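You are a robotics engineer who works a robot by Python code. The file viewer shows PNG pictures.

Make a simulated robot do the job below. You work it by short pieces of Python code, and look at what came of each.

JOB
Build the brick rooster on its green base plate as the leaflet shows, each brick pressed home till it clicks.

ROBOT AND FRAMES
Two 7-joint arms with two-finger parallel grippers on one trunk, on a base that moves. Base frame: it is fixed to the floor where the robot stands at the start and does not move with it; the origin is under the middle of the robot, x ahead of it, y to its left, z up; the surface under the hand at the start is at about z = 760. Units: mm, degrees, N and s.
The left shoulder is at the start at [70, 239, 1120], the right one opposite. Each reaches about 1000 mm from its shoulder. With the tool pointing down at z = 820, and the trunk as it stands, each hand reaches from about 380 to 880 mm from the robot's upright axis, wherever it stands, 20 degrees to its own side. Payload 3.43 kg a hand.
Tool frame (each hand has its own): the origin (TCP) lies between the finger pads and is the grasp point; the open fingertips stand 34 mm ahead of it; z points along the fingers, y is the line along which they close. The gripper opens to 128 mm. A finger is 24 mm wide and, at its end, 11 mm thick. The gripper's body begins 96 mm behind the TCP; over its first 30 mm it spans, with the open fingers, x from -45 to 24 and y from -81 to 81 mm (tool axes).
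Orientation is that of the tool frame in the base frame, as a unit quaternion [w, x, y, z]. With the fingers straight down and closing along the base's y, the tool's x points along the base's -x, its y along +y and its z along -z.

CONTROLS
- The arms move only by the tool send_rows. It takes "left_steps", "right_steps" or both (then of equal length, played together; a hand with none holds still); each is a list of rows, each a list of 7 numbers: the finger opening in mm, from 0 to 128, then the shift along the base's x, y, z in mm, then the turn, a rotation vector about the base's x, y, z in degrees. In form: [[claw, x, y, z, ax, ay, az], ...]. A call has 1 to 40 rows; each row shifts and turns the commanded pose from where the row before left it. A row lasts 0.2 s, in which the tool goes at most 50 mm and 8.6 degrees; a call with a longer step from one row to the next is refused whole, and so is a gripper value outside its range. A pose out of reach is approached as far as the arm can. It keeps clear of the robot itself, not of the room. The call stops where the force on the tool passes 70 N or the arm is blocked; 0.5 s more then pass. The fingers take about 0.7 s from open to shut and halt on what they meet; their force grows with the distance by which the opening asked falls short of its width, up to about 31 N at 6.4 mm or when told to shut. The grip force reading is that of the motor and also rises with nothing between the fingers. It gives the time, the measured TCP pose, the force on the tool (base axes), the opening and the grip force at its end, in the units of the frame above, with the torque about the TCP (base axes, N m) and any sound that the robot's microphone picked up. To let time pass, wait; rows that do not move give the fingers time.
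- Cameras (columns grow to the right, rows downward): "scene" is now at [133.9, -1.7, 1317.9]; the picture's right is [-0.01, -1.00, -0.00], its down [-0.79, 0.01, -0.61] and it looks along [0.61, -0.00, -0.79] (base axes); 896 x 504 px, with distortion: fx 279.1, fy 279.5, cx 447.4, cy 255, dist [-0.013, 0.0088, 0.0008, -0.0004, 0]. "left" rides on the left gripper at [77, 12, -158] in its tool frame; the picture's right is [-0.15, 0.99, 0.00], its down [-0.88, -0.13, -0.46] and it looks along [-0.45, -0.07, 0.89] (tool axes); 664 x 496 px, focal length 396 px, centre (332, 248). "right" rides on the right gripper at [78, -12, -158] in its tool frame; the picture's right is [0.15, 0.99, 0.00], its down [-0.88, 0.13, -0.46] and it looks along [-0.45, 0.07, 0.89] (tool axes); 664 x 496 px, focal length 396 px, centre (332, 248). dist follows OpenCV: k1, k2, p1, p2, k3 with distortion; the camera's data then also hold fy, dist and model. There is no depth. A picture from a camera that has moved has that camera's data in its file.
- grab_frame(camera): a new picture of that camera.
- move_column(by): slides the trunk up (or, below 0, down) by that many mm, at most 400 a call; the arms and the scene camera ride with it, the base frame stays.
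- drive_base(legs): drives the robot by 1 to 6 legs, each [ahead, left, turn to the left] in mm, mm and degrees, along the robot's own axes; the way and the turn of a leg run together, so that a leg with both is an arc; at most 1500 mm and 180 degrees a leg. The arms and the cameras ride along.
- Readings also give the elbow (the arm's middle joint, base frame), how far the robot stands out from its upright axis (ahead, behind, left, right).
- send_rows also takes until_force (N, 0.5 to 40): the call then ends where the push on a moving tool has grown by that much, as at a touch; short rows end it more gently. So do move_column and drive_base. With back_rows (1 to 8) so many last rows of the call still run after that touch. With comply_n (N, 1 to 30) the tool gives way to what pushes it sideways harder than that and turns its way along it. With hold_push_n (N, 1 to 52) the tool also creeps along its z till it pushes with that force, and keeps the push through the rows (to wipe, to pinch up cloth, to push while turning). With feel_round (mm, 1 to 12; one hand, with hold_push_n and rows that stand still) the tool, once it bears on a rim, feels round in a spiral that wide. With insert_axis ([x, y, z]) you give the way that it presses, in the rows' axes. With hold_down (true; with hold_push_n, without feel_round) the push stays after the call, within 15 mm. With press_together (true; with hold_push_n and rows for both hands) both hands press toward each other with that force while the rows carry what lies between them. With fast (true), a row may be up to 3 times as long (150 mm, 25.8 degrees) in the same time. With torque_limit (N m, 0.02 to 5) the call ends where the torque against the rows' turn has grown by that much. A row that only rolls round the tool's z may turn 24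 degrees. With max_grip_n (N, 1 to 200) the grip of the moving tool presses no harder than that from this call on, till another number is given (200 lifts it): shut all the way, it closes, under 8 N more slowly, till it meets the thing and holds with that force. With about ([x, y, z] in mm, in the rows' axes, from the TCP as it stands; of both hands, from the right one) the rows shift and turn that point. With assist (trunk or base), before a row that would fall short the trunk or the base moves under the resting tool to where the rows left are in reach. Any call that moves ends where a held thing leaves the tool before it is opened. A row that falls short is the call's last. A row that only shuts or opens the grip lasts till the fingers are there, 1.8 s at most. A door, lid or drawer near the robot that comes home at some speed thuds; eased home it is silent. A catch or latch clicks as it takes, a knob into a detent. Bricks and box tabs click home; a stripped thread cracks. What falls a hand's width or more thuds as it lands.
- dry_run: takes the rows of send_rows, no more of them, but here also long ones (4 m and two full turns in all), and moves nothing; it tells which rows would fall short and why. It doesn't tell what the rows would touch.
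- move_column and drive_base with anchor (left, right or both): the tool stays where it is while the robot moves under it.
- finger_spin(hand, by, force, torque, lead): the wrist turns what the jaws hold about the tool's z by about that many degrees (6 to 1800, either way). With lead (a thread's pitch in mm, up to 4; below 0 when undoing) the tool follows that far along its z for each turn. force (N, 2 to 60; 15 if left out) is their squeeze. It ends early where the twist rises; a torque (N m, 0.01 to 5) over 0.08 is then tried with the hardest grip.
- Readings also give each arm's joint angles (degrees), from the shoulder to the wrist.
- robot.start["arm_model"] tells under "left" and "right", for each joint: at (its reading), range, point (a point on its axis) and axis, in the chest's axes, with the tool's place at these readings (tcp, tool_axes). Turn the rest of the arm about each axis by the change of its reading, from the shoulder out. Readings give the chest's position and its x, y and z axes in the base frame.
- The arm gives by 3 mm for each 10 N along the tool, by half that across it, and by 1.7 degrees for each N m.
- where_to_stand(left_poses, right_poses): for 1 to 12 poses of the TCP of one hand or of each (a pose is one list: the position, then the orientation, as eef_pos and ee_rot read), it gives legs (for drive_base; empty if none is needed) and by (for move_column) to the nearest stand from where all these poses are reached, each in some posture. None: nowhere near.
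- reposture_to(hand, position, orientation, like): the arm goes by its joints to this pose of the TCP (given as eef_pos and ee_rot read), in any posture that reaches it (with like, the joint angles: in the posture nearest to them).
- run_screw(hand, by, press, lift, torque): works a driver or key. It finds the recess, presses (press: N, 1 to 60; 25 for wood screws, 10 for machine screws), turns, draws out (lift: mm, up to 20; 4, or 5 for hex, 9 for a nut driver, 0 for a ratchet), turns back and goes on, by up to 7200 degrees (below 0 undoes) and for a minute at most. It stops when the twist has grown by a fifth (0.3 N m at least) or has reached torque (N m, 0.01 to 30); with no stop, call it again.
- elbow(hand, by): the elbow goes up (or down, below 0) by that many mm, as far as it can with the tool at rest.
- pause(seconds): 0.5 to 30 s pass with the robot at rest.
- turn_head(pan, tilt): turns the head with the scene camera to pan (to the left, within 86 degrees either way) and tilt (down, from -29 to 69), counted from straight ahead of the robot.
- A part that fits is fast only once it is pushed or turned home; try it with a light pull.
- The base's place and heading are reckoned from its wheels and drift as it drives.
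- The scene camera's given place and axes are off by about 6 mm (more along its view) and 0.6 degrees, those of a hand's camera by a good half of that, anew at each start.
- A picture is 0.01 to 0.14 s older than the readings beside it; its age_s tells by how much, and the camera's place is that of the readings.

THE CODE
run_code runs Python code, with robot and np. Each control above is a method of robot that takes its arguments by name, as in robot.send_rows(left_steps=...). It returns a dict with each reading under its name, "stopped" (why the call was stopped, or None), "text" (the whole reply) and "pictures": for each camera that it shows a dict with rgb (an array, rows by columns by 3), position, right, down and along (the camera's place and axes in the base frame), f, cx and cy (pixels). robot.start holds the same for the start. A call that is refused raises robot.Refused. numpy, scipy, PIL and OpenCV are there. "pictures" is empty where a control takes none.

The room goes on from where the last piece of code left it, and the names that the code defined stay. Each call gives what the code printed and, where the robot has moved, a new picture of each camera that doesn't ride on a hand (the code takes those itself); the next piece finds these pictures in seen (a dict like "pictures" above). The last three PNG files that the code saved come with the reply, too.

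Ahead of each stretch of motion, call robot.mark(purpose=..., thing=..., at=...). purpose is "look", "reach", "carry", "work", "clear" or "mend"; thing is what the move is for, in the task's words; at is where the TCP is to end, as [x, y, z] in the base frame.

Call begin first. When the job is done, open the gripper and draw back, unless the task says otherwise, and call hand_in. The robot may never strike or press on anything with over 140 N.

Request:
begin()

```text
The code runs in /workdir/runs/start0.
t: 0.0
left_eef_pos: [571.5, 104.5, 1087.7]
left_ee_rot: [0.001, 0.0, 1.0, 0.0]
left_force: [0.7, -0.3, -0.5]
left_ft_torque: [0.05, 0.02, -0.01]
left_width: 128.2
left_gripper_force: 0.0
left_joint angles: [98.0, 25.5, -68.5, 98.4, -78.6, 113.3, -103.4]
left_elbow: [461.9, 398.6, 1188.9]
right_eef_pos: [501.6, -347.6, 1100.2]
right_ee_rot: [-0.001, -0.001, 1.0, 0.0]
right_force: [0.1, -0.1, 0.6]
right_ft_torque: [0.0, 0.02, 0.02]
right_width: 128.0
right_gripper_force: 0.0
right_joint angles: [102.5, 58.1, -70.2, 111.5, -71.4, 115.2, -121.2]
right_elbow: [312.4, -584.2, 1184.5]
trunk travel left (down, up): [-600.0, 340.0]
robot x, y, heading: [2.7, 1.0, -0.1]
stands out: [619.0, 299.0, 474.0, 669.0]
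chest position: [3.9, -1.1, 1118.0]
chest axes: [[1.0, 0.0, -0.0041], [0.0, 1.0, 0.001], [0.0041, -0.001, 1.0]]
head pan, tilt: [-0.3, 52.2]
at 0 s; pictures: scene
```

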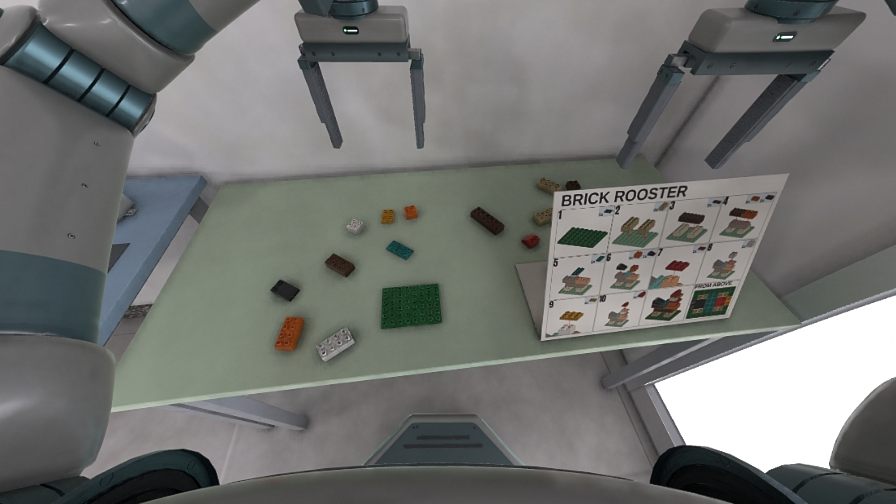

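```python
from PIL import Image
import cv2, json
print(robot.start.keys())
print({k:v for k,v in robot.start.items() if k not in ('pictures','text')})
pics={}
for c in ['scene','left','right']:
    r=robot.grab_frame(camera=c)
    p=r['pictures'][c]
    pics[c]=p
    print(c,{k:v for k,v in p.items() if k!='rgb'})
Image.fromarray(pics['left']['rgb']).save('l.png')
Image.fromarray(pics['right']['rgb']).save('r.png')
im=Image.fromarray(pics['scene']['rgb']).crop((500,160,800,350)).resize((1500,950),Image.LANCZOS); im.save('s.png')
```

```text
dict_keys(['stopped', 'text', 't', 'left_eef_pos', 'left_ee_rot', 'left_force', 'left_ft_torque', 'left_width', 'left_gripper_force', 'left_joint angles', 'left_elbow', 'right_eef_pos', 'right_ee_rot', 'right_force', 'right_ft_torque', 'right_width', 'right_gripper_force', 'right_joint angles', 'right_elbow', 'trunk travel left (down, up)', 'robot x, y, heading', 'stands out', 'chest position', 'chest axes', 'head pan, tilt', 'pictures', 'arm_model'])
{'stopped': None, 't': 0.0, 'left_eef_pos': [571.5, 104.5, 1087.7], 'left_ee_rot': [0.001, 0.0, 1.0, 0.0], 'left_force': [0.7, -0.3, -0.5], 'left_ft_torque': [0.05, 0.02, -0.01], 'left_width': 128.2, 'left_gripper_force': 0.0, 'left_joint angles': [98.0, 25.5, -68.5, 98.4, -78.6, 113.3, -103.4], 'left_elbow': [461.9, 398.6, 1188.9], 'right_eef_pos': [501.6, -347.6, 1100.2], 'right_ee_rot': [-0.001, -0.001, 1.0, 0.0], 'right_force': [0.1, -0.1, 0.6], 'right_ft_torque': [0.0, 0.02, 0.02], 'right_width': 128.0, 'right_gripper_force': 0.0, 'right_joint angles': [102.5, 58.1, -70.2, 111.5, -71.4, 115.2, -121.2], 'right_elbow': [312.4, -584.2, 1184.5], 'trunk travel left (down, up)': [-600.0, 340.0], 'robot x, y, heading': [2.7, 1.0, -0.1], 'stands out': [619.0, 299.0, 474.0, 669.0], 'chest position':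 [3.9, -1.1, 1118.0], 'chest axes': [[1.0, 0.0, -0.0041], [0.0, 1.0, 0.001], [0.0041, -0.001, 1.0]], 'head pan, tilt': [-0.3, 52.2], 'arm_model': {'left': {'at': [97.99, 25.51, -68.48, 98.37, -78.58, 113.3, -103.43], 'range': [[-66.0, 170.0], [-23.0, 147.0], [-147.0, 147.0], [2.0, 144.0], [-164.0, 164.0], [-115.0, 115.0], [-172.0, 172.0]], 'point': [[65.4, 164.4, 0.5], [65.4, 240.5, 0.4], [180.2, 295.9, 16.9], [459.3, 397.7, 69.3], [512.4, 311.5, 118.3], [560.6, 107.1, 209.4], [561.0, 107.0, 154.4]], 'axis': [[0.0, -1.0, 0.001], [-0.1431, 0.001, 0.9897], [-0.8932, -0.4309, -0.1287], [0.2895, -0.332, -0.8978], [-0.2105, 0.8929, -0.398], [0.9726, 0.2325, 0.0072], [-0.0076, 0.001, 1.0]], 'slides': [False, False, False, False, False, False, False], 'tcp': [562.4, 106.9, -26.6], 'tool_axes': [[-1.0, -0.0003, -0.0076], [-0.0003, 1.0, -0.001], [0.0076, -0.001, -1.0]]}, 'right': {'at': [102.48, 58.08, -70.15, 111.5, -71.4, 115.2, -121.24], 'range': [[-66.0, 170.0], [-23.0, 147.0], [-147.0, 147.0], [2.0, 144.0], [-164.0, 164.0], [-115.0, 115.0], [-172.0, 172.0]], 'point': [[65.4, -162.2, 0.8], [65.4, -238.4, 0.9], [131.7, -347.4, 15.9], [309.4, -585.7, 67.6], [383.7, -522.1, 123.3], [490.3, -344.9, 221.3], [490.7, -344.9, 166.3]], 'axis': [[0.0, -1.0, 0.001], [0.22, -0.0009, -0.9755], [0.5158, -0.8486, 0.1172], [-0.4881, -0.1787, 0.8543], [0.4661, 0.7742, 0.4282], [-0.8551, 0.5185, -0.0068], [0.0072, -0.0012, -1.0]], 'slides': [False, False, False, False, False, False, False], 'tcp': [492.0, -345.1, -14.7], 'tool_axes': [[-1.0, -0.0002, -0.0072], [-0.0002, 1.0, -0.0012], [0.0072, -0.0012, -1.0]]}}}
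scene {'position': array([ 133.9,   -1.7, 1317.9]), 'right': array([-5.7e-03, -1.0e+00, -9.0e-04]), 'down': array([-0.7927,  0.0051, -0.6096]), 'along': array([ 0.6095, -0.0027, -0.7927]), 'f': 279.1, 'cx': 447.4, 'cy': 255.0, 'fy': 279.5, 'dist': array([-0.013 ,  0.0088,  0.0008, -0.0004,  0.    ]), 'model': 'radial', 'age_s': 0.043}
left {'position': array([ 494.7,  115.2, 1247. ]), 'right': array([ 1.464e-01,  9.893e-01, -9.000e-04]), 'down': array([ 0.8804, -0.1299,  0.4561]), 'along': array([ 0.451 , -0.0676, -0.8899]), 'f': 396.5, 'cx': 332.0, 'cy': 248.0, 'age_s': 0.047}
right {'position': array([ 422.9, -358.8, 1257.6]), 'right': array([-0.148 ,  0.989 ,  0.0016]), 'down': array([0.8806, 0.131 , 0.4554]), 'along': array([ 0.4501,  0.0688, -0.8903]), 'f': 396.5, 'cx': 332.0, 'cy': 248.0, 'age_s': 0.037}
at 0 s; pictures: l.png, r.png, s.png
```

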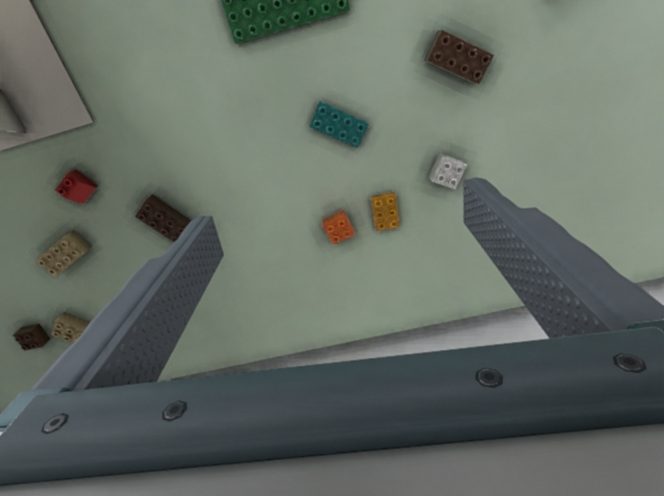

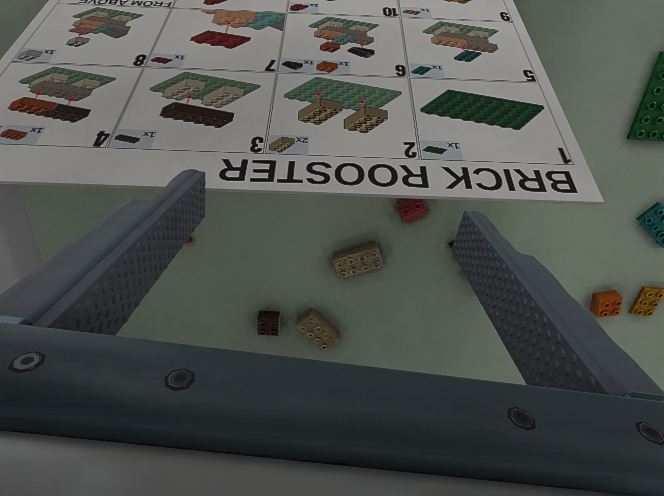

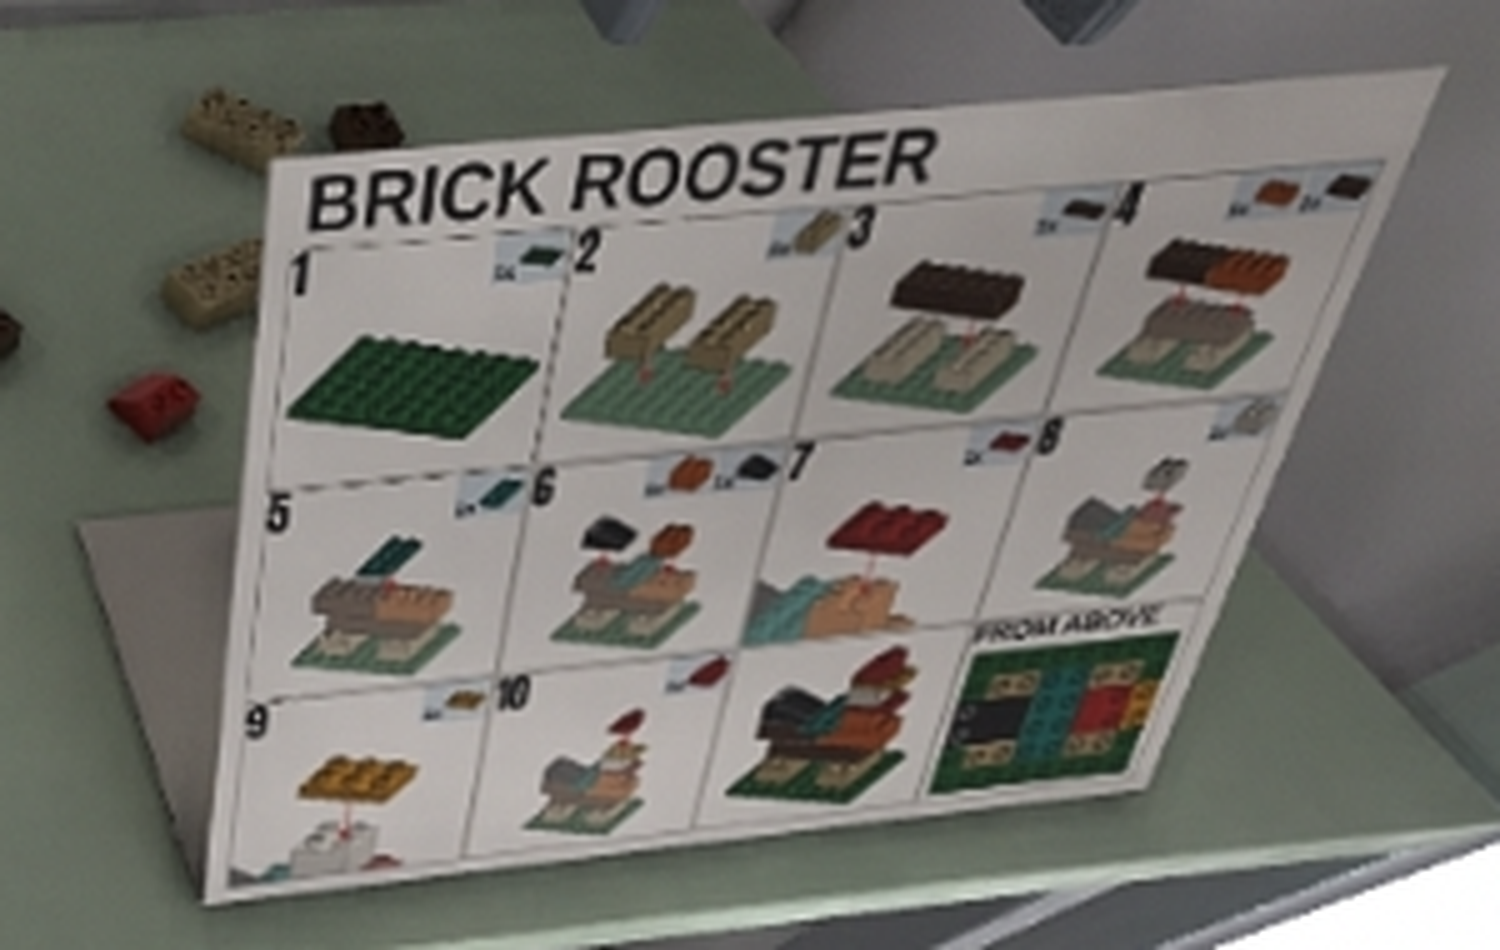

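```python
from scipy.spatial.transform import Rotation as Rot
from PIL import ImageDraw
def camK(p):
    return np.array([[p['f'],0,p['cx']],[0,p.get('fy',p['f']),p['cy']],[0,0,1.]]), np.array(p.get('dist',np.zeros(5)),float)
def camR(p): return np.array([p['right'],p['down'],p['along']],float)
def proj(p,P):
    P=np.asarray(P,float); sh=P.shape[:-1]; P=P.reshape(-1,3)
    Q=(P-np.array(p['position']))@camR(p).T
    K,d=camK(p)
    x=Q[:,0]/Q[:,2]; y=Q[:,1]/Q[:,2]; r2=x*x+y*y
    rad=1+d[0]*r2+d[1]*r2**2+d[4]*r2**3
    xd=x*rad+2*d[2]*x*y+d[3]*(r2+2*x*x); yd=y*rad+d[2]*(r2+2*y*y)+2*d[3]*x*y
    return np.stack([K[0,0]*xd+K[0,2],K[1,1]*yd+K[1,2]],-1).reshape(sh+(2,))
def ray(p,uv):
    K,d=camK(p)
    n=cv2.undistortPoints(np.array(uv,float).reshape(-1,1,2),K,d).reshape(-1,2)
    D=np.c_[n,np.ones(len(n))]@camR(p)
    return D/np.linalg.norm(D,axis=1,keepdims=True)
def unproj(p,uv,z):
    D=ray(p,uv); o=np.array(p['position'])
    return o+D*((z-o[2])/D[:,2])[:,None]
def tri(obs):
    A=np.zeros((3,3));b=np.zeros(3)
    for p,uv in obs:
        d=ray(p,uv)[0]; M=np.eye(3)-np.outer(d,d); A+=M; b+=M@np.array(p['position'])
    X=np.linalg.solve(A,b)
    return X,[np.round(proj(p,X)-np.array(uv),1) for p,uv in obs]
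def avg(c,n=8):
    acc=None
    for i in range(n):
        p=robot.grab_frame(camera=c)['pictures'][c]
        acc=p['rgb'].astype(float) if acc is None else acc+p['rgb']
    p=dict(p); p['rgb']=np.clip(acc/n+.5,0,255).astype(np.uint8); return p
def ortho(p,z,x0,x1,y0,y1,s=2,grid=50,gam=1.0):
    # up = +x, left = +y
    xs=np.arange(x1,x0,-1/s); ys=np.arange(y1,y0,-1/s)
    X,Y=np.meshgrid(xs,ys,indexing='ij')
    uv=proj(p,np.stack([X,Y,np.full_like(X,z)],-1)).astype(np.float32)
    im=cv2.remap(p['rgb'],uv[...,0],uv[...,1],cv2.INTER_CUBIC)
    im=(255*(im/255.)**gam).astype(np.uint8)
    im=Image.fromarray(im)
    if grid:
        d=ImageDraw.Draw(im)
        for x in range(int(np.ceil(x0/grid)*grid),int(x1)+1,grid):
            d.line([(0,(x1-x)*s),(8,(x1-x)*s)],fill='yellow'); d.text((10,(x1-x)*s-5),str(x),fill='yellow')
            for y in range(int(np.ceil(y0/grid)*grid),int(y1)+1,grid):
                u,v=(y1-y)*s,(x1-x)*s
                d.line([(u-3,v),(u+3,v)],fill='yellow');d.line([(u,v-3),(u,v+3)],fill='yellow')
        for y in range(int(np.ceil(y0/grid)*grid),int(y1)+1,grid):
            d.text(((y1-y)*s-8,2),str(y),fill='yellow')
    return im
def crop(p,box,s=4,gam=1.0):
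    a=p['rgb'] if isinstance(p,dict) else p
    a=(255*(a/255.)**gam).astype(np.uint8)
    im=Image.fromarray(a).crop(box); return im.resize((int(im.width*s),int(im.height*s)),Image.LANCZOS)
S0=avg('scene');L0=avg('left');R0=avg('right')
print(tri([(S0,(410.5,211)),(L0,(339,229))]))
print(tri([(S0,(410.5,211)),(R0,(607,302))]))
print(tri([(S0,(400,249)),(L0,(339,123))]))
print(tri([(S0,(554,192)),(R0,(603,202))]))
print(tri([(S0,(516,264)),(L0,(93,123))]))
ortho(S0,760,280,900,-700,550,s=1.3).save('s.png')
crop(R0,(0,0,664,220),2.5,0.7).rotate(180).save('r.png')
crop(S0,(260,170,600,380),4.5,0.7).save('l.png')
```

```text
(array([704.67899801,  95.38947001, 778.70499352]), [array([ 1. , -0.4]), array([ 1.9, -1.2])])
(array([699.77743505,  96.08699526, 775.81904344]), [array([0.7, 1.6]), array([1.7, 3. ])])
(array([574.89163003, 113.2329284 , 771.2749481 ]), [array([ 0.9, -0.3]), array([ 1.8, -1. ])])
(array([ 485.56473266, -175.954106  , 1023.29041626]), [array([0.5, 0.8]), array([1.2, 2.2])])
(array([ 533.56579082, -173.8273027 ,  763.07301765]), [array([ 0.9, -0.6]), array([ 1.8, -1.3])])
at 0 s; pictures: s.png, r.png, l.png
```

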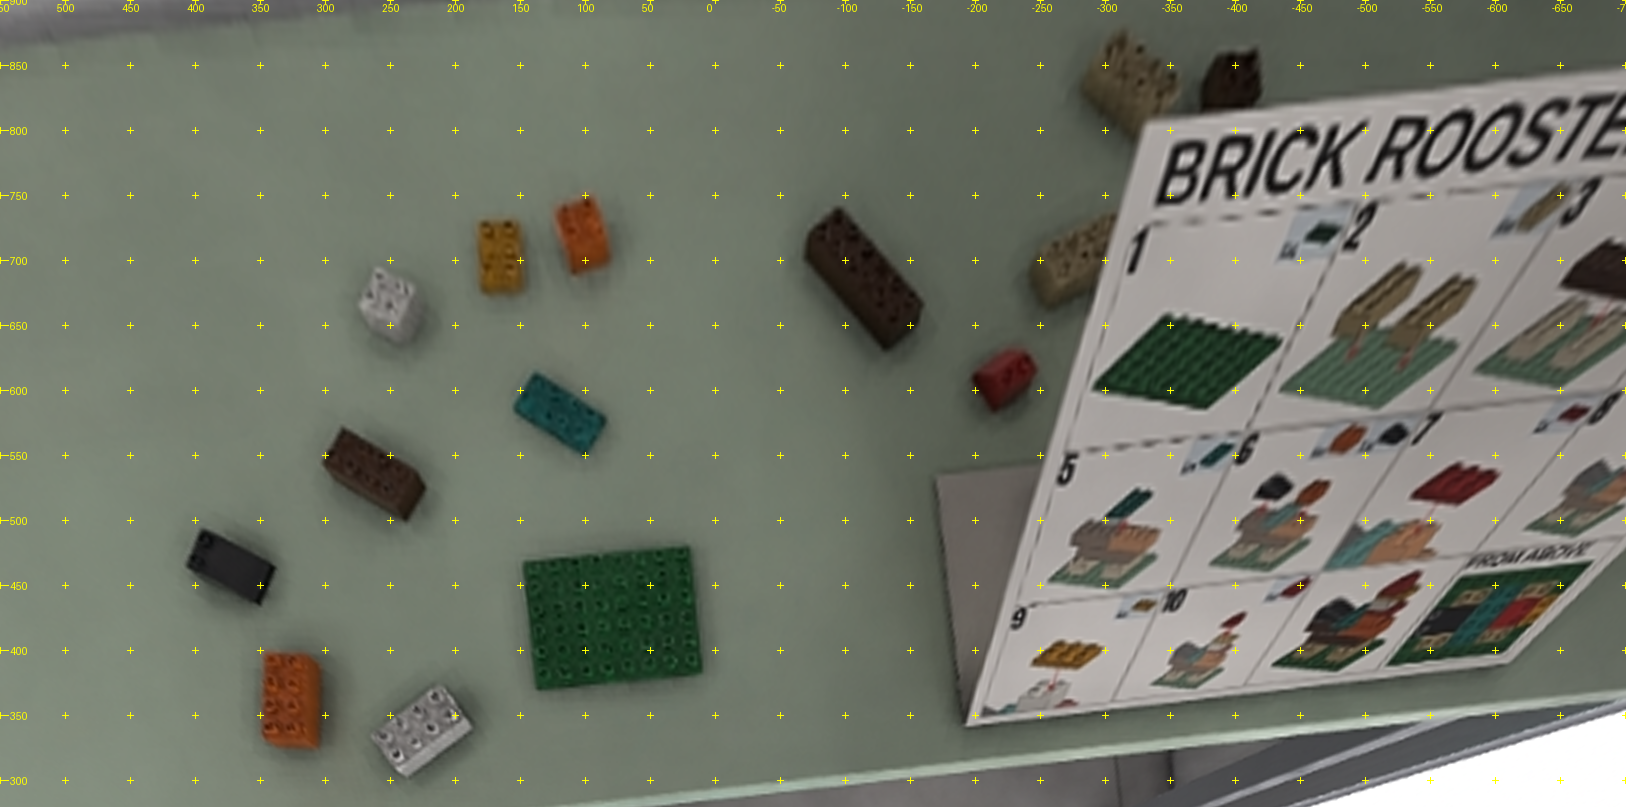

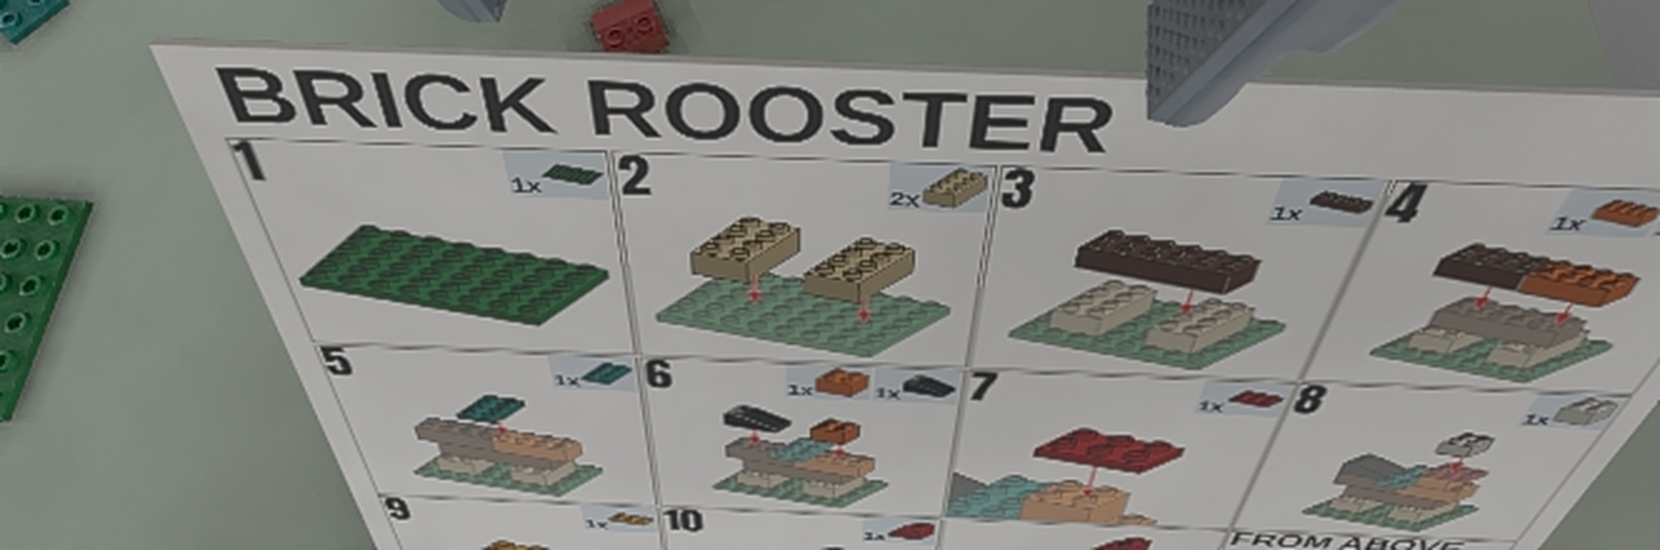

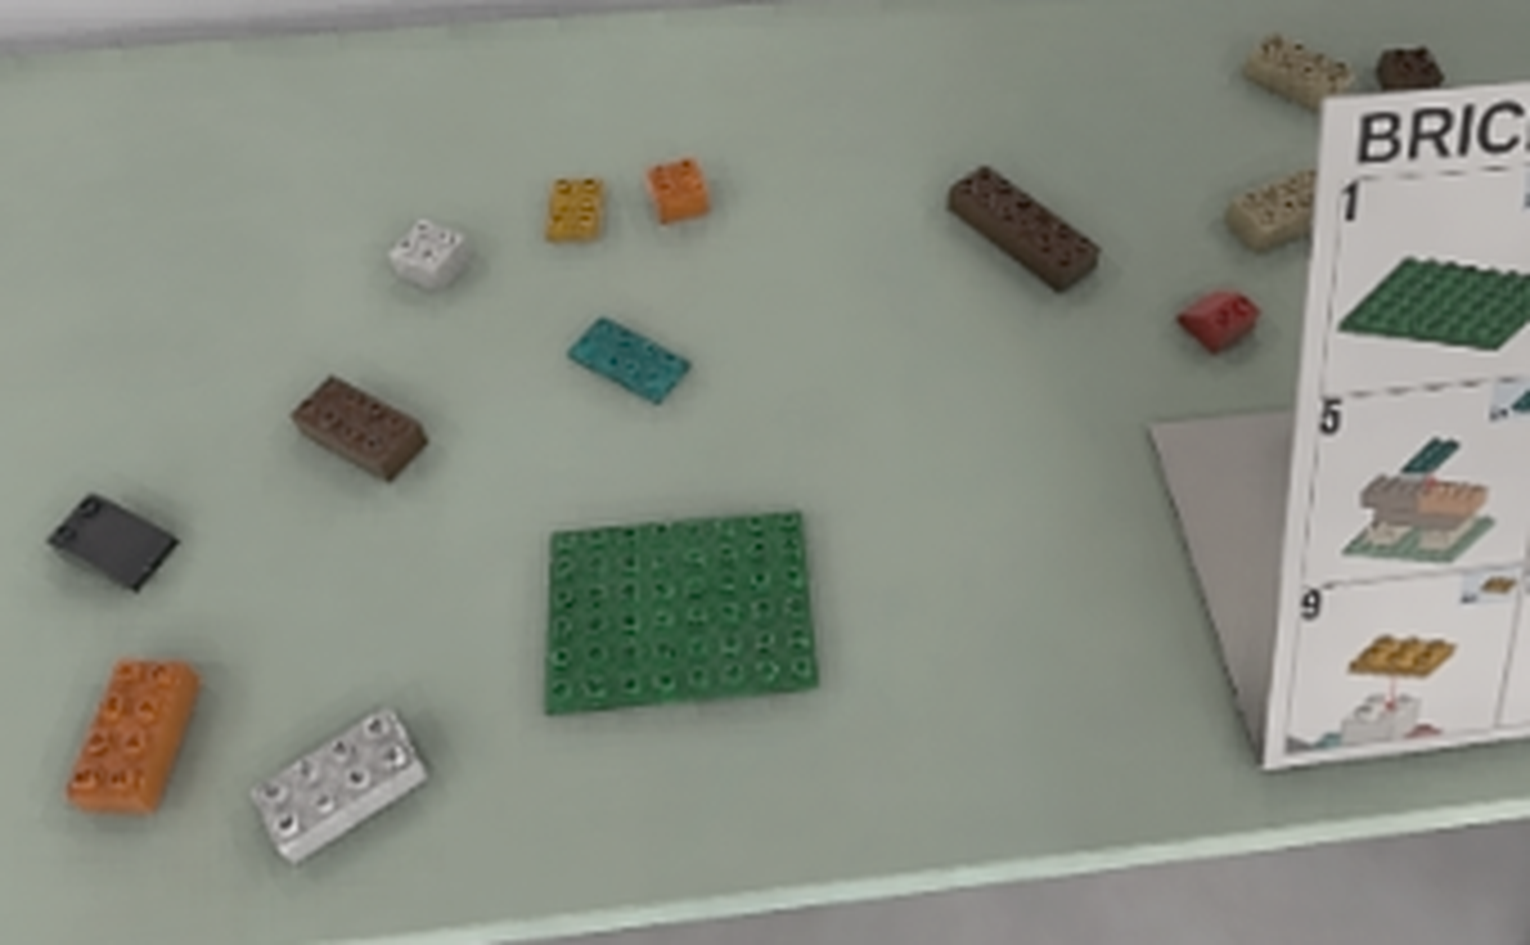

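```python
TL,_=tri([(S0,(554,192)),(R0,(603,202))])
BL=unproj(S0,[(541,341)],762)[0]; BR=unproj(S0,[(729,318)],762)[0]
print(TL,BL,BR)
ex=(BR-BL)/np.linalg.norm(BR-BL); up=TL-BL; print(np.linalg.norm(BR-BL),np.linalg.norm(up),up@ex)
ey=up-(up@ex)*ex; H=np.linalg.norm(ey); ey/=H
nrm=np.cross(ex,ey);print(ex,ey,nrm)
def leaf(p,u0=-10,u1=440,v0=-10,v1=310,s=3.5,gam=0.8):
    U,V=np.meshgrid(np.arange(u0,u1,1/s),np.arange(v1,v0,-1/s))
    P=BL+U[...,None]*ex+V[...,None]*ey
    uv=proj(p,P).astype(np.float32)
    im=cv2.remap(p['rgb'],uv[...,0],uv[...,1],cv2.INTER_LANCZOS4)
    return Image.fromarray((255*(im/255.)**gam).astype(np.uint8))
S0=avg('scene',24);R0=avg('right',24)
leaf(S0).save('s.png');leaf(R0,gam=0.6).save('r.png')
ortho(R0,775,520,950,-650,200,s=2,gam=0.7).save('l.png')
```

```text
[ 485.56473266 -175.954106   1023.29041626] [ 339.79580627 -192.85210771  762.        ] [ 387.63071938 -607.84680045  762.        ]
417.74247320155143 299.67783366505785 -0.09512343642809767
[ 0.11450814 -0.99342231  0.        ] [0.48645515 0.0560719  0.87190443] [-0.86616931 -0.09984015  0.48967609]
at 0 s; pictures: s.png, r.png, l.png
```

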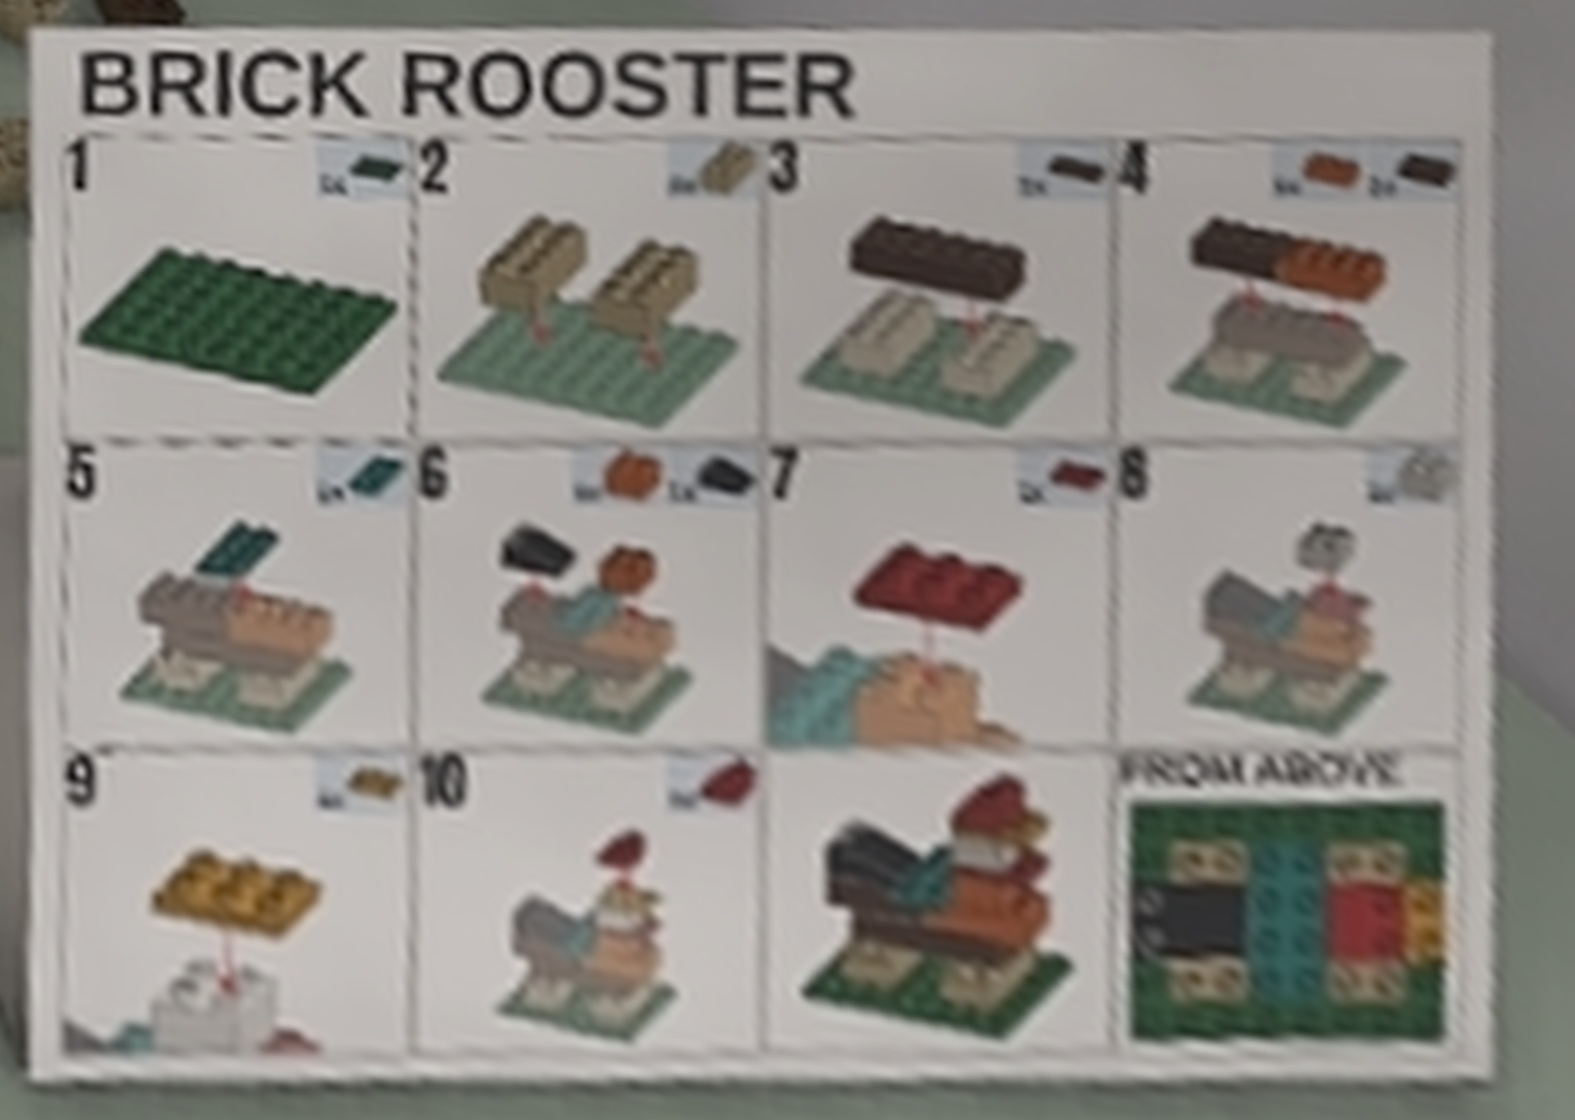

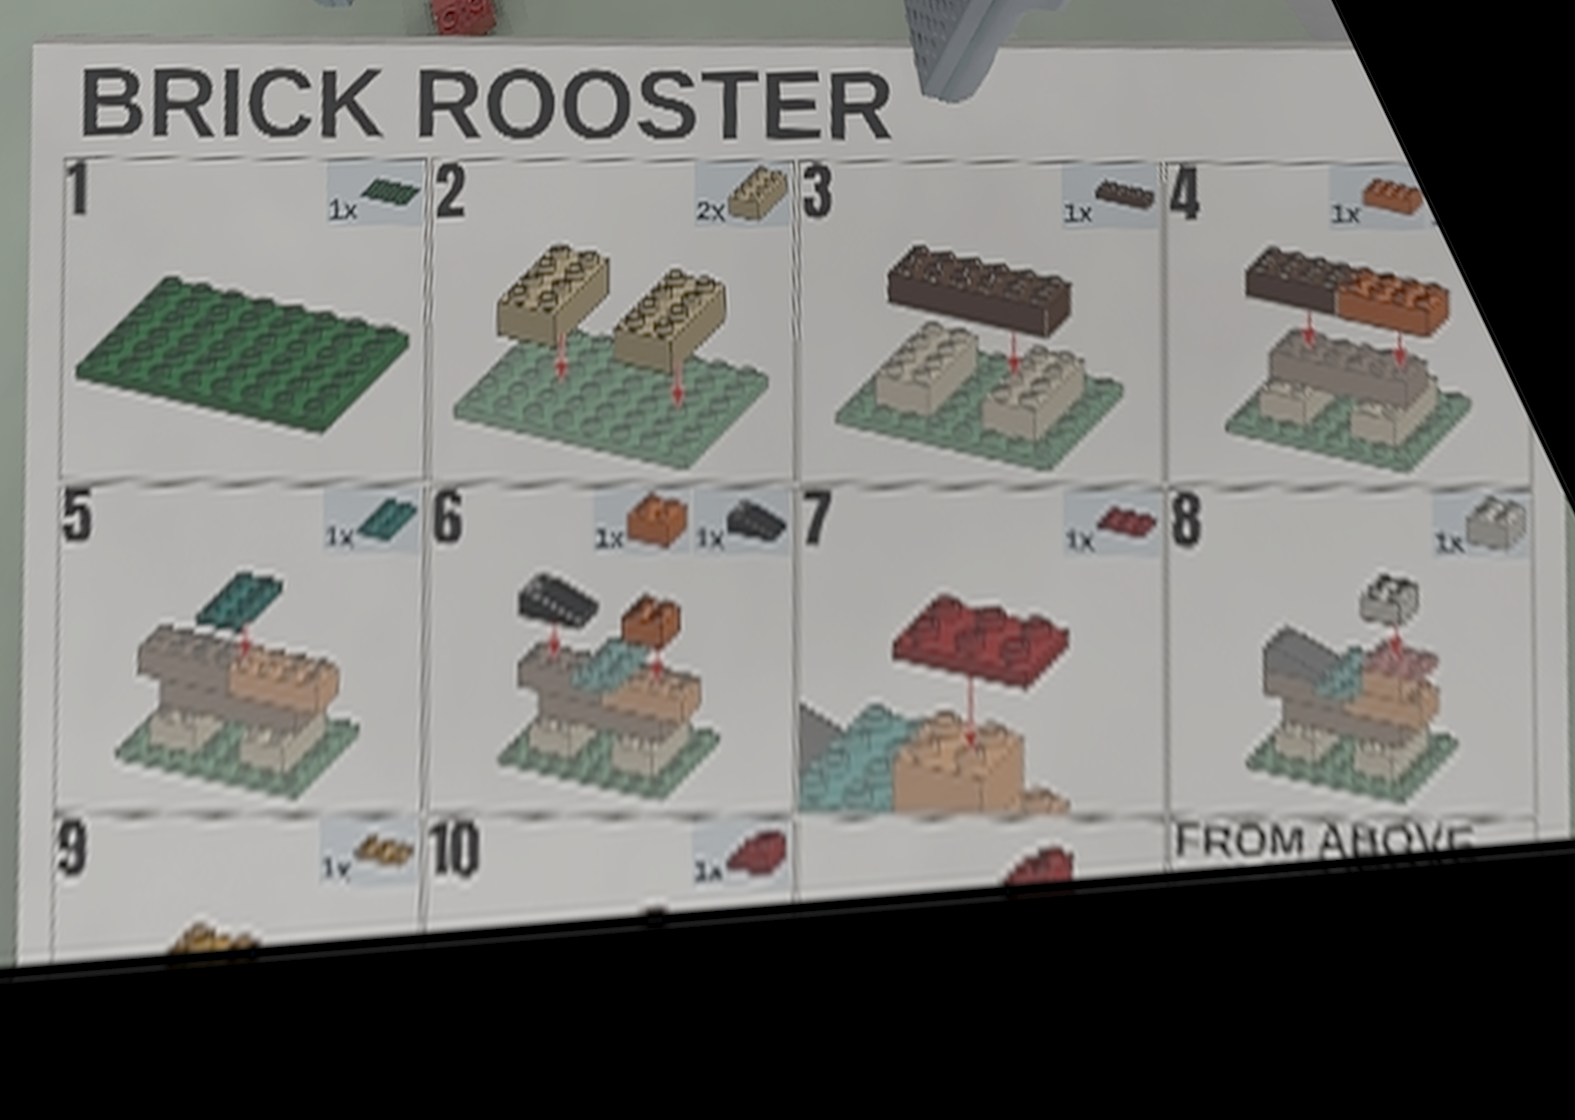

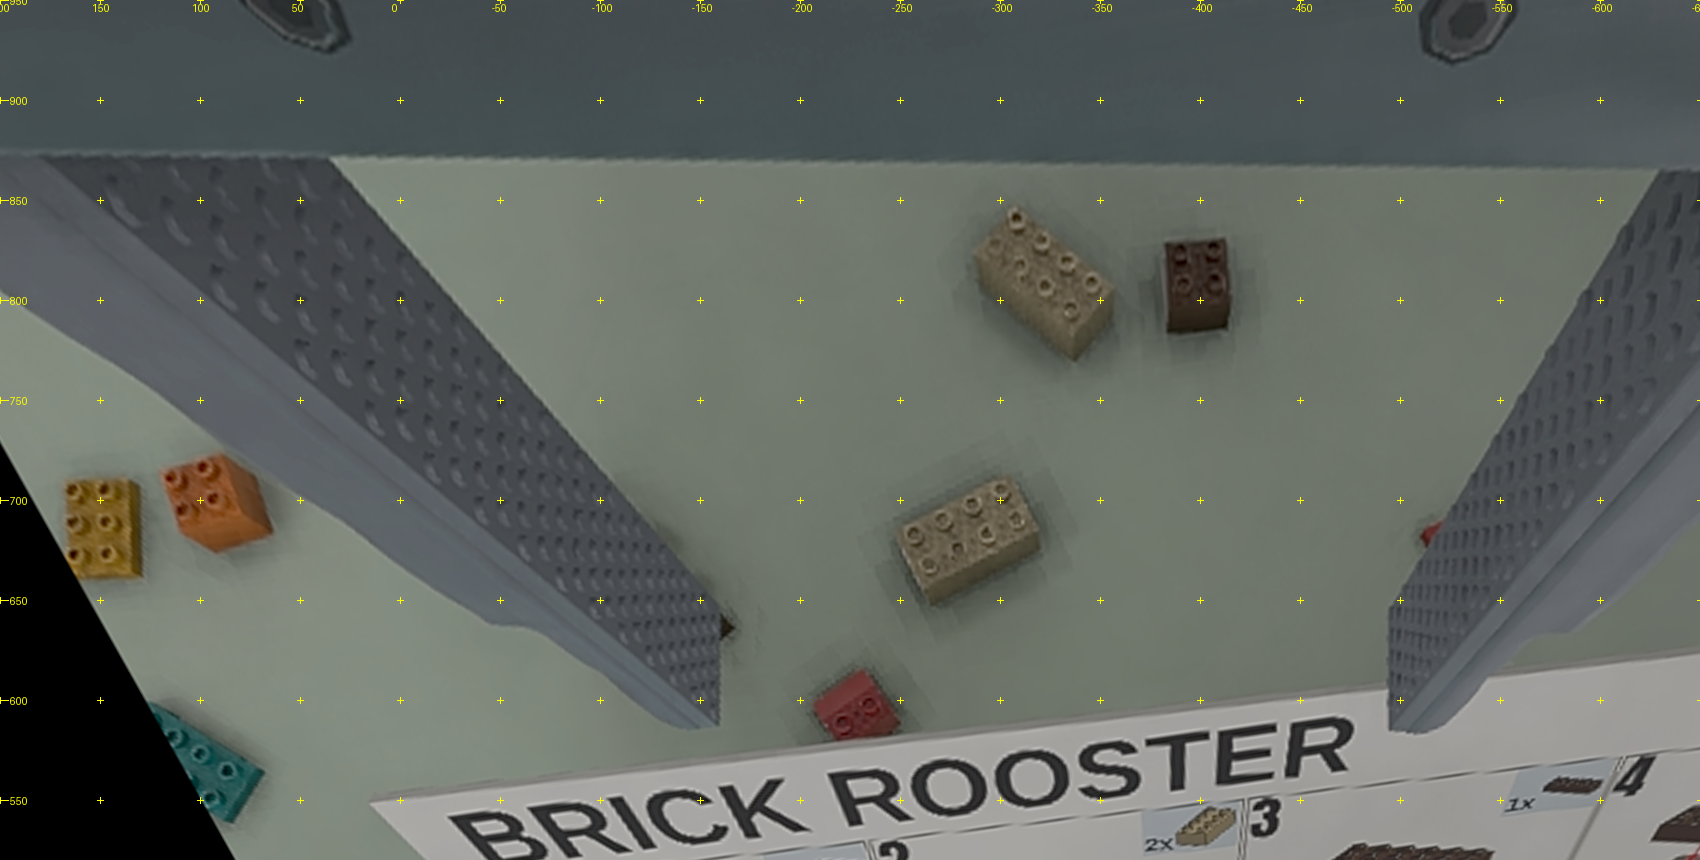

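```python
from scipy.optimize import least_squares
AM=robot.start['arm_model']
CH0=np.array(robot.start['chest position']); CA0=np.array(robot.start['chest axes']).T
def fk(h,q,ch=CH0,ca=CA0):
    m=AM[h]; R=np.eye(3); t=np.zeros(3); pts=[]
    for i in range(7):
        p=np.array(m['point'][i]); a=np.array(m['axis'][i]); a=a/np.linalg.norm(a)
        pts.append(R@p+t)
        Ri=Rot.from_rotvec(a*np.radians(q[i]-m['at'][i])).as_matrix()
        t=t+R@(p-Ri@p); R=R@Ri
    tcp=R@np.array(m['tcp'])+t; Rt=R@np.array(m['tool_axes']).T
    return ca@tcp+ch, ca@Rt, np.array(pts)@ca.T+ch
print(fk('left',AM['left']['at']))
def Rdown(yaw):  # yaw=0: tool x -> -x (camera on the robot's side)
    return Rot.from_euler('z',yaw,degrees=True).as_matrix()@np.diag([-1.,1,-1])
def ik(h,P,R,q0,ch=CH0,ca=CA0,ez=None,w=0.02):
    lo,hi=np.array(AM[h]['range']).T
    def f(q):
        p,r,pts=fk(h,q,ch,ca)
        e=[*(p-P),*(np.degrees(Rot.from_matrix(r@R.T).as_rotvec())*3),*(w*(q-q0))]
        if ez is not None: e.append(0.05*(pts[3][2]-ez))
        return e
    s=least_squares(f,np.clip(q0,lo+.1,hi-.1),bounds=(lo,hi))
    p,r,pts=fk(h,s.x,ch,ca)
    return s.x,np.linalg.norm(s.fun[:6]),pts
def dleaf(P):
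    d=np.asarray(P)-BL; u=np.clip(d@ex,0,420); v=np.clip(d@ey,0,300)
    return np.linalg.norm(d-u[...,None]*ex-v[...,None]*ey,axis=-1)
def armclear(pts):
    t=np.linspace(0,1,20)[:,None]
    return min(dleaf(pts[1]*(1-t)+pts[3]*t).min(),dleaf(pts[3]*(1-t)+pts[5]*t).min())
T={'tanA':('right',(680,-283,800),27),'tanB':('right',(810,-322,800),-43),'redp':('right',(680,-535,796),0),'reds':('right',(595,-228,800),-65),
 'plR':('right',(425,78,806),5),'plR90':('right',(425,40,880),95),'plR-90':('right',(425,40,880),-85),'plL90':('left',(425,78,826),95),'plL-90':('left',(425,78,826),-85),'topL':('left',(425,45,940),-85),'or4':('left',(360,320,800),0),'b6':('left',(675,-112,800),40),'redsL':('left',(595,-228,800),-65)}
for dx,dz in [(0,0),(60,150),(90,200),(120,250)]:
    print('stand',dx,dz)
    ch=CH0+[dx,0,dz]
    for k,(h,P,yaw) in T.items():
        q,e,pts=ik(h,np.array(P,float),Rdown(yaw),np.array(AM[h]['at']),ch)
        print('  ',k,np.round(q).astype(int),'err %.1f'%e,'elbow',np.round(pts[3]),'clear %.0f'%armclear(pts))
```

```text
(array([ 566.19094,  105.8266 , 1089.20106]), array([[-1.00003116e+00, -3.04100000e-04,  3.50000000e-03],
       [-2.92400000e-04,  1.00000100e+00,  0.00000000e+00],
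       [-3.50030000e-03,  1.23000000e-06, -1.00003216e+00]]), array([[  69.30205,  163.2995 , 1118.39626],
       [  69.30164,  239.3996 , 1118.37236],
       [ 184.16929,  294.7831 , 1134.45708],
       [ 463.48413,  396.5307 , 1185.81457],
       [ 516.78503,  310.2817 , 1234.51066],
       [ 565.35854,  105.7906 , 1325.20864],
       [ 565.53304,  105.7456 , 1270.2069 ]]))
stand 0 0
   tanA [  80   40  -85   83  -98   87 -164] err 0.0 elbow [ 413. -490. 1058.] clear 26
   tanB [  83   22  -87   35  -94   85 -124] err 0.0 elbow [ 476. -368. 1069.] clear 42
   redp [  79   54  -84   64  -95   84 -169] err 0.0 elbow [ 345. -565. 1068.] clear 26
   reds [  74   42  -80  103 -102   92  -55] err 0.0 elbow [ 397. -502. 1030.] clear 11
   plR [  75    6  -87  113 -104   97  -80] err 0.0 elbow [ 484. -253. 1006.] clear 1
   plR90 [  84   11  -84  119  -93   97 -168] err 0.0 elbow [ 494. -289. 1076.] clear 53
   plR-90 [ 80  10 -80 119 -95 101  12] err 0.0 elbow [ 491. -285. 1052.] clear 30
   plL90 [  65   26  -72  129 -104  109   12] err 0.0 elbow [435. 400. 960.] clear 264
   plL-90 [  77   28  -85  129 -100   96 -165] err 0.0 elbow [ 453.  414. 1033.] clear 264
   topL [  83   21  -72  127  -86  106 -160] err 0.0 elbow [ 478.  365. 1081.] clear 275
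   or4 [  69   70  -84  144 -105   88 -107] err 0.0 elbow [ 233.  632. 1059.] clear 511
   b6 [  80   -5  -85   57 -102   90  -78] err 0.0 elbow [ 487.  169. 1045.] clear 193
   redsL [  82  -17  -92   56  -97   86 -172] err 0.0 elbow [ 466.   83. 1062.] clear 83
stand 60 150
   tanA [  67   42  -91   88 -107   74 -159] err 0.0 elbow [ 443. -502. 1138.] clear 77
   tanB [  70   28  -87   49  -99   74 -115] err 0.0 elbow [ 500. -412. 1136.] clear 103
   redp [  65   56  -87   69  -97   69 -166] err 0.0 elbow [ 369. -578. 1159.] clear 65
   reds [  57   43  -80  105 -117   84  -53] err 0.0 elbow [ 413. -508. 1089.] clear 37
   plR [  57    6  -95  112 -124   95  -80] err 0.0 elbow [ 488. -254. 1032.] clear 11
   plR90 [  72   10  -99  122 -112   90 -161] err 0.0 elbow [ 534. -280. 1129.] clear 102
   plR-90 [  49    9  -76  122 -124  115    6] err 0.0 elbow [ 457. -273.  992.] clear 19
   plL90 [  37   26  -70  129 -132  112    2] err 0.0 elbow [382. 397. 958.] clear 264
   plL-90 [  68   27 -105  129 -121   84 -158] err 0.0 elbow [ 494.  405. 1113.] clear 264
   topL [  74   22  -92  135 -106   95 -153] err 0.0 elbow [ 524.  368. 1156.] clear 275
   or4 [  51   69  -97  140 -134   75 -102] err 0.0 elbow [ 271.  627. 1147.] clear 511
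   b6 [  66   -3  -89   63 -112   82  -73] err 0.0 elbow [ 519.  182. 1098.] clear 198
   redsL [  69  -17  -99   59 -106   77 -166] err 0.0 elbow [ 502.   87. 1118.] clear 95
stand 90 200
   tanA [  63   43  -93   89 -110   70 -156] err 0.0 elbow [ 460. -505. 1165.] clear 95
   tanB [  65   30  -87   53 -102   70 -112] err 0.0 elbow [ 512. -425. 1159.] clear 125
   redp [  60   57  -88   71  -98   63 -165] err 0.0 elbow [ 385. -582. 1190.] clear 79
   reds [  50   43  -80  106 -123   81  -52] err 0.0 elbow [ 420. -508. 1108.] clear 46
   plR [  51    6  -98  110 -130   93  -80] err 0.0 elbow [ 490. -254. 1045.] clear 21
   plR90 [  67    9 -104  122 -119   88 -158] err 0.0 elbow [ 550. -273. 1144.] clear 113
   plR-90 [  40    9  -77  122 -134  115    2] err 0.0 elbow [ 439. -275.  994.] clear 36
   plL90 [  30   26  -72  128 -141  108   -1] err 0.0 elbow [369. 401. 980.] clear 264
   plL-90 [  65   25 -112  128 -129   81 -155] err 0.0 elbow [ 515.  396. 1135.] clear 264
   topL [  71   21  -99  136 -114   92 -149] err 0.0 elbow [ 547.  360. 1178.] clear 275
   or4 [  44   67 -100  136 -143   71  -99] err 0.0 elbow [ 292.  621. 1173.] clear 511
   b6 [  61   -3  -90   64 -116   79  -70] err 0.0 elbow [ 534.  185. 1115.] clear 199
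   redsL [  64  -17 -102   59 -109   74 -163] err 0.0 elbow [ 518.   85. 1139.] clear 100
stand 120 250
   tanA [  59   42  -95   89 -115   65 -154] err 0.0 elbow [ 477. -505. 1191.] clear 112
   tanB [  61   31  -88   55 -104   66 -110] err 0.0 elbow [ 525. -432. 1182.] clear 147
   redp [  55   57  -90   71  -99   57 -164] err 0.0 elbow [ 403. -582. 1221.] clear 92
   reds [  44   43  -80  105 -128   77  -52] err 0.0 elbow [ 427. -506. 1130.] clear 55
   plR [  45    6 -100  107 -137   91  -80] err 0.0 elbow [ 490. -253. 1062.] clear 36
   plR90 [  62    8 -109  120 -125   86 -156] err 0.0 elbow [ 563. -266. 1158.] clear 124
   plR-90 [  33   10  -79  120 -143  112   -2] err 0.0 elbow [ 425. -282. 1012.] clear 57
   plL90 [  24   27  -74  125 -148  103   -3] err 0.0 elbow [ 360.  406. 1011.] clear 264
   plL-90 [  60   24 -117  125 -136   78 -151] err 0.0 elbow [ 533.  384. 1156.] clear 264
   topL [  67   19 -107  135 -123   89 -145] err 0.0 elbow [ 567.  351. 1197.] clear 275
   or4 [  37   65 -102  132 -152   67  -96] err 0.0 elbow [ 312.  614. 1196.] clear 511
   b6 [  57   -3  -92   64 -121   76  -69] err 0.0 elbow [ 545.  184. 1133.] clear 200
   redsL [  60  -18 -106   58 -112   71 -162] err 0.0 elbow [ 529.   80. 1159.] clear 103
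at 0 s; pictures: none, as the robot has not moved
```

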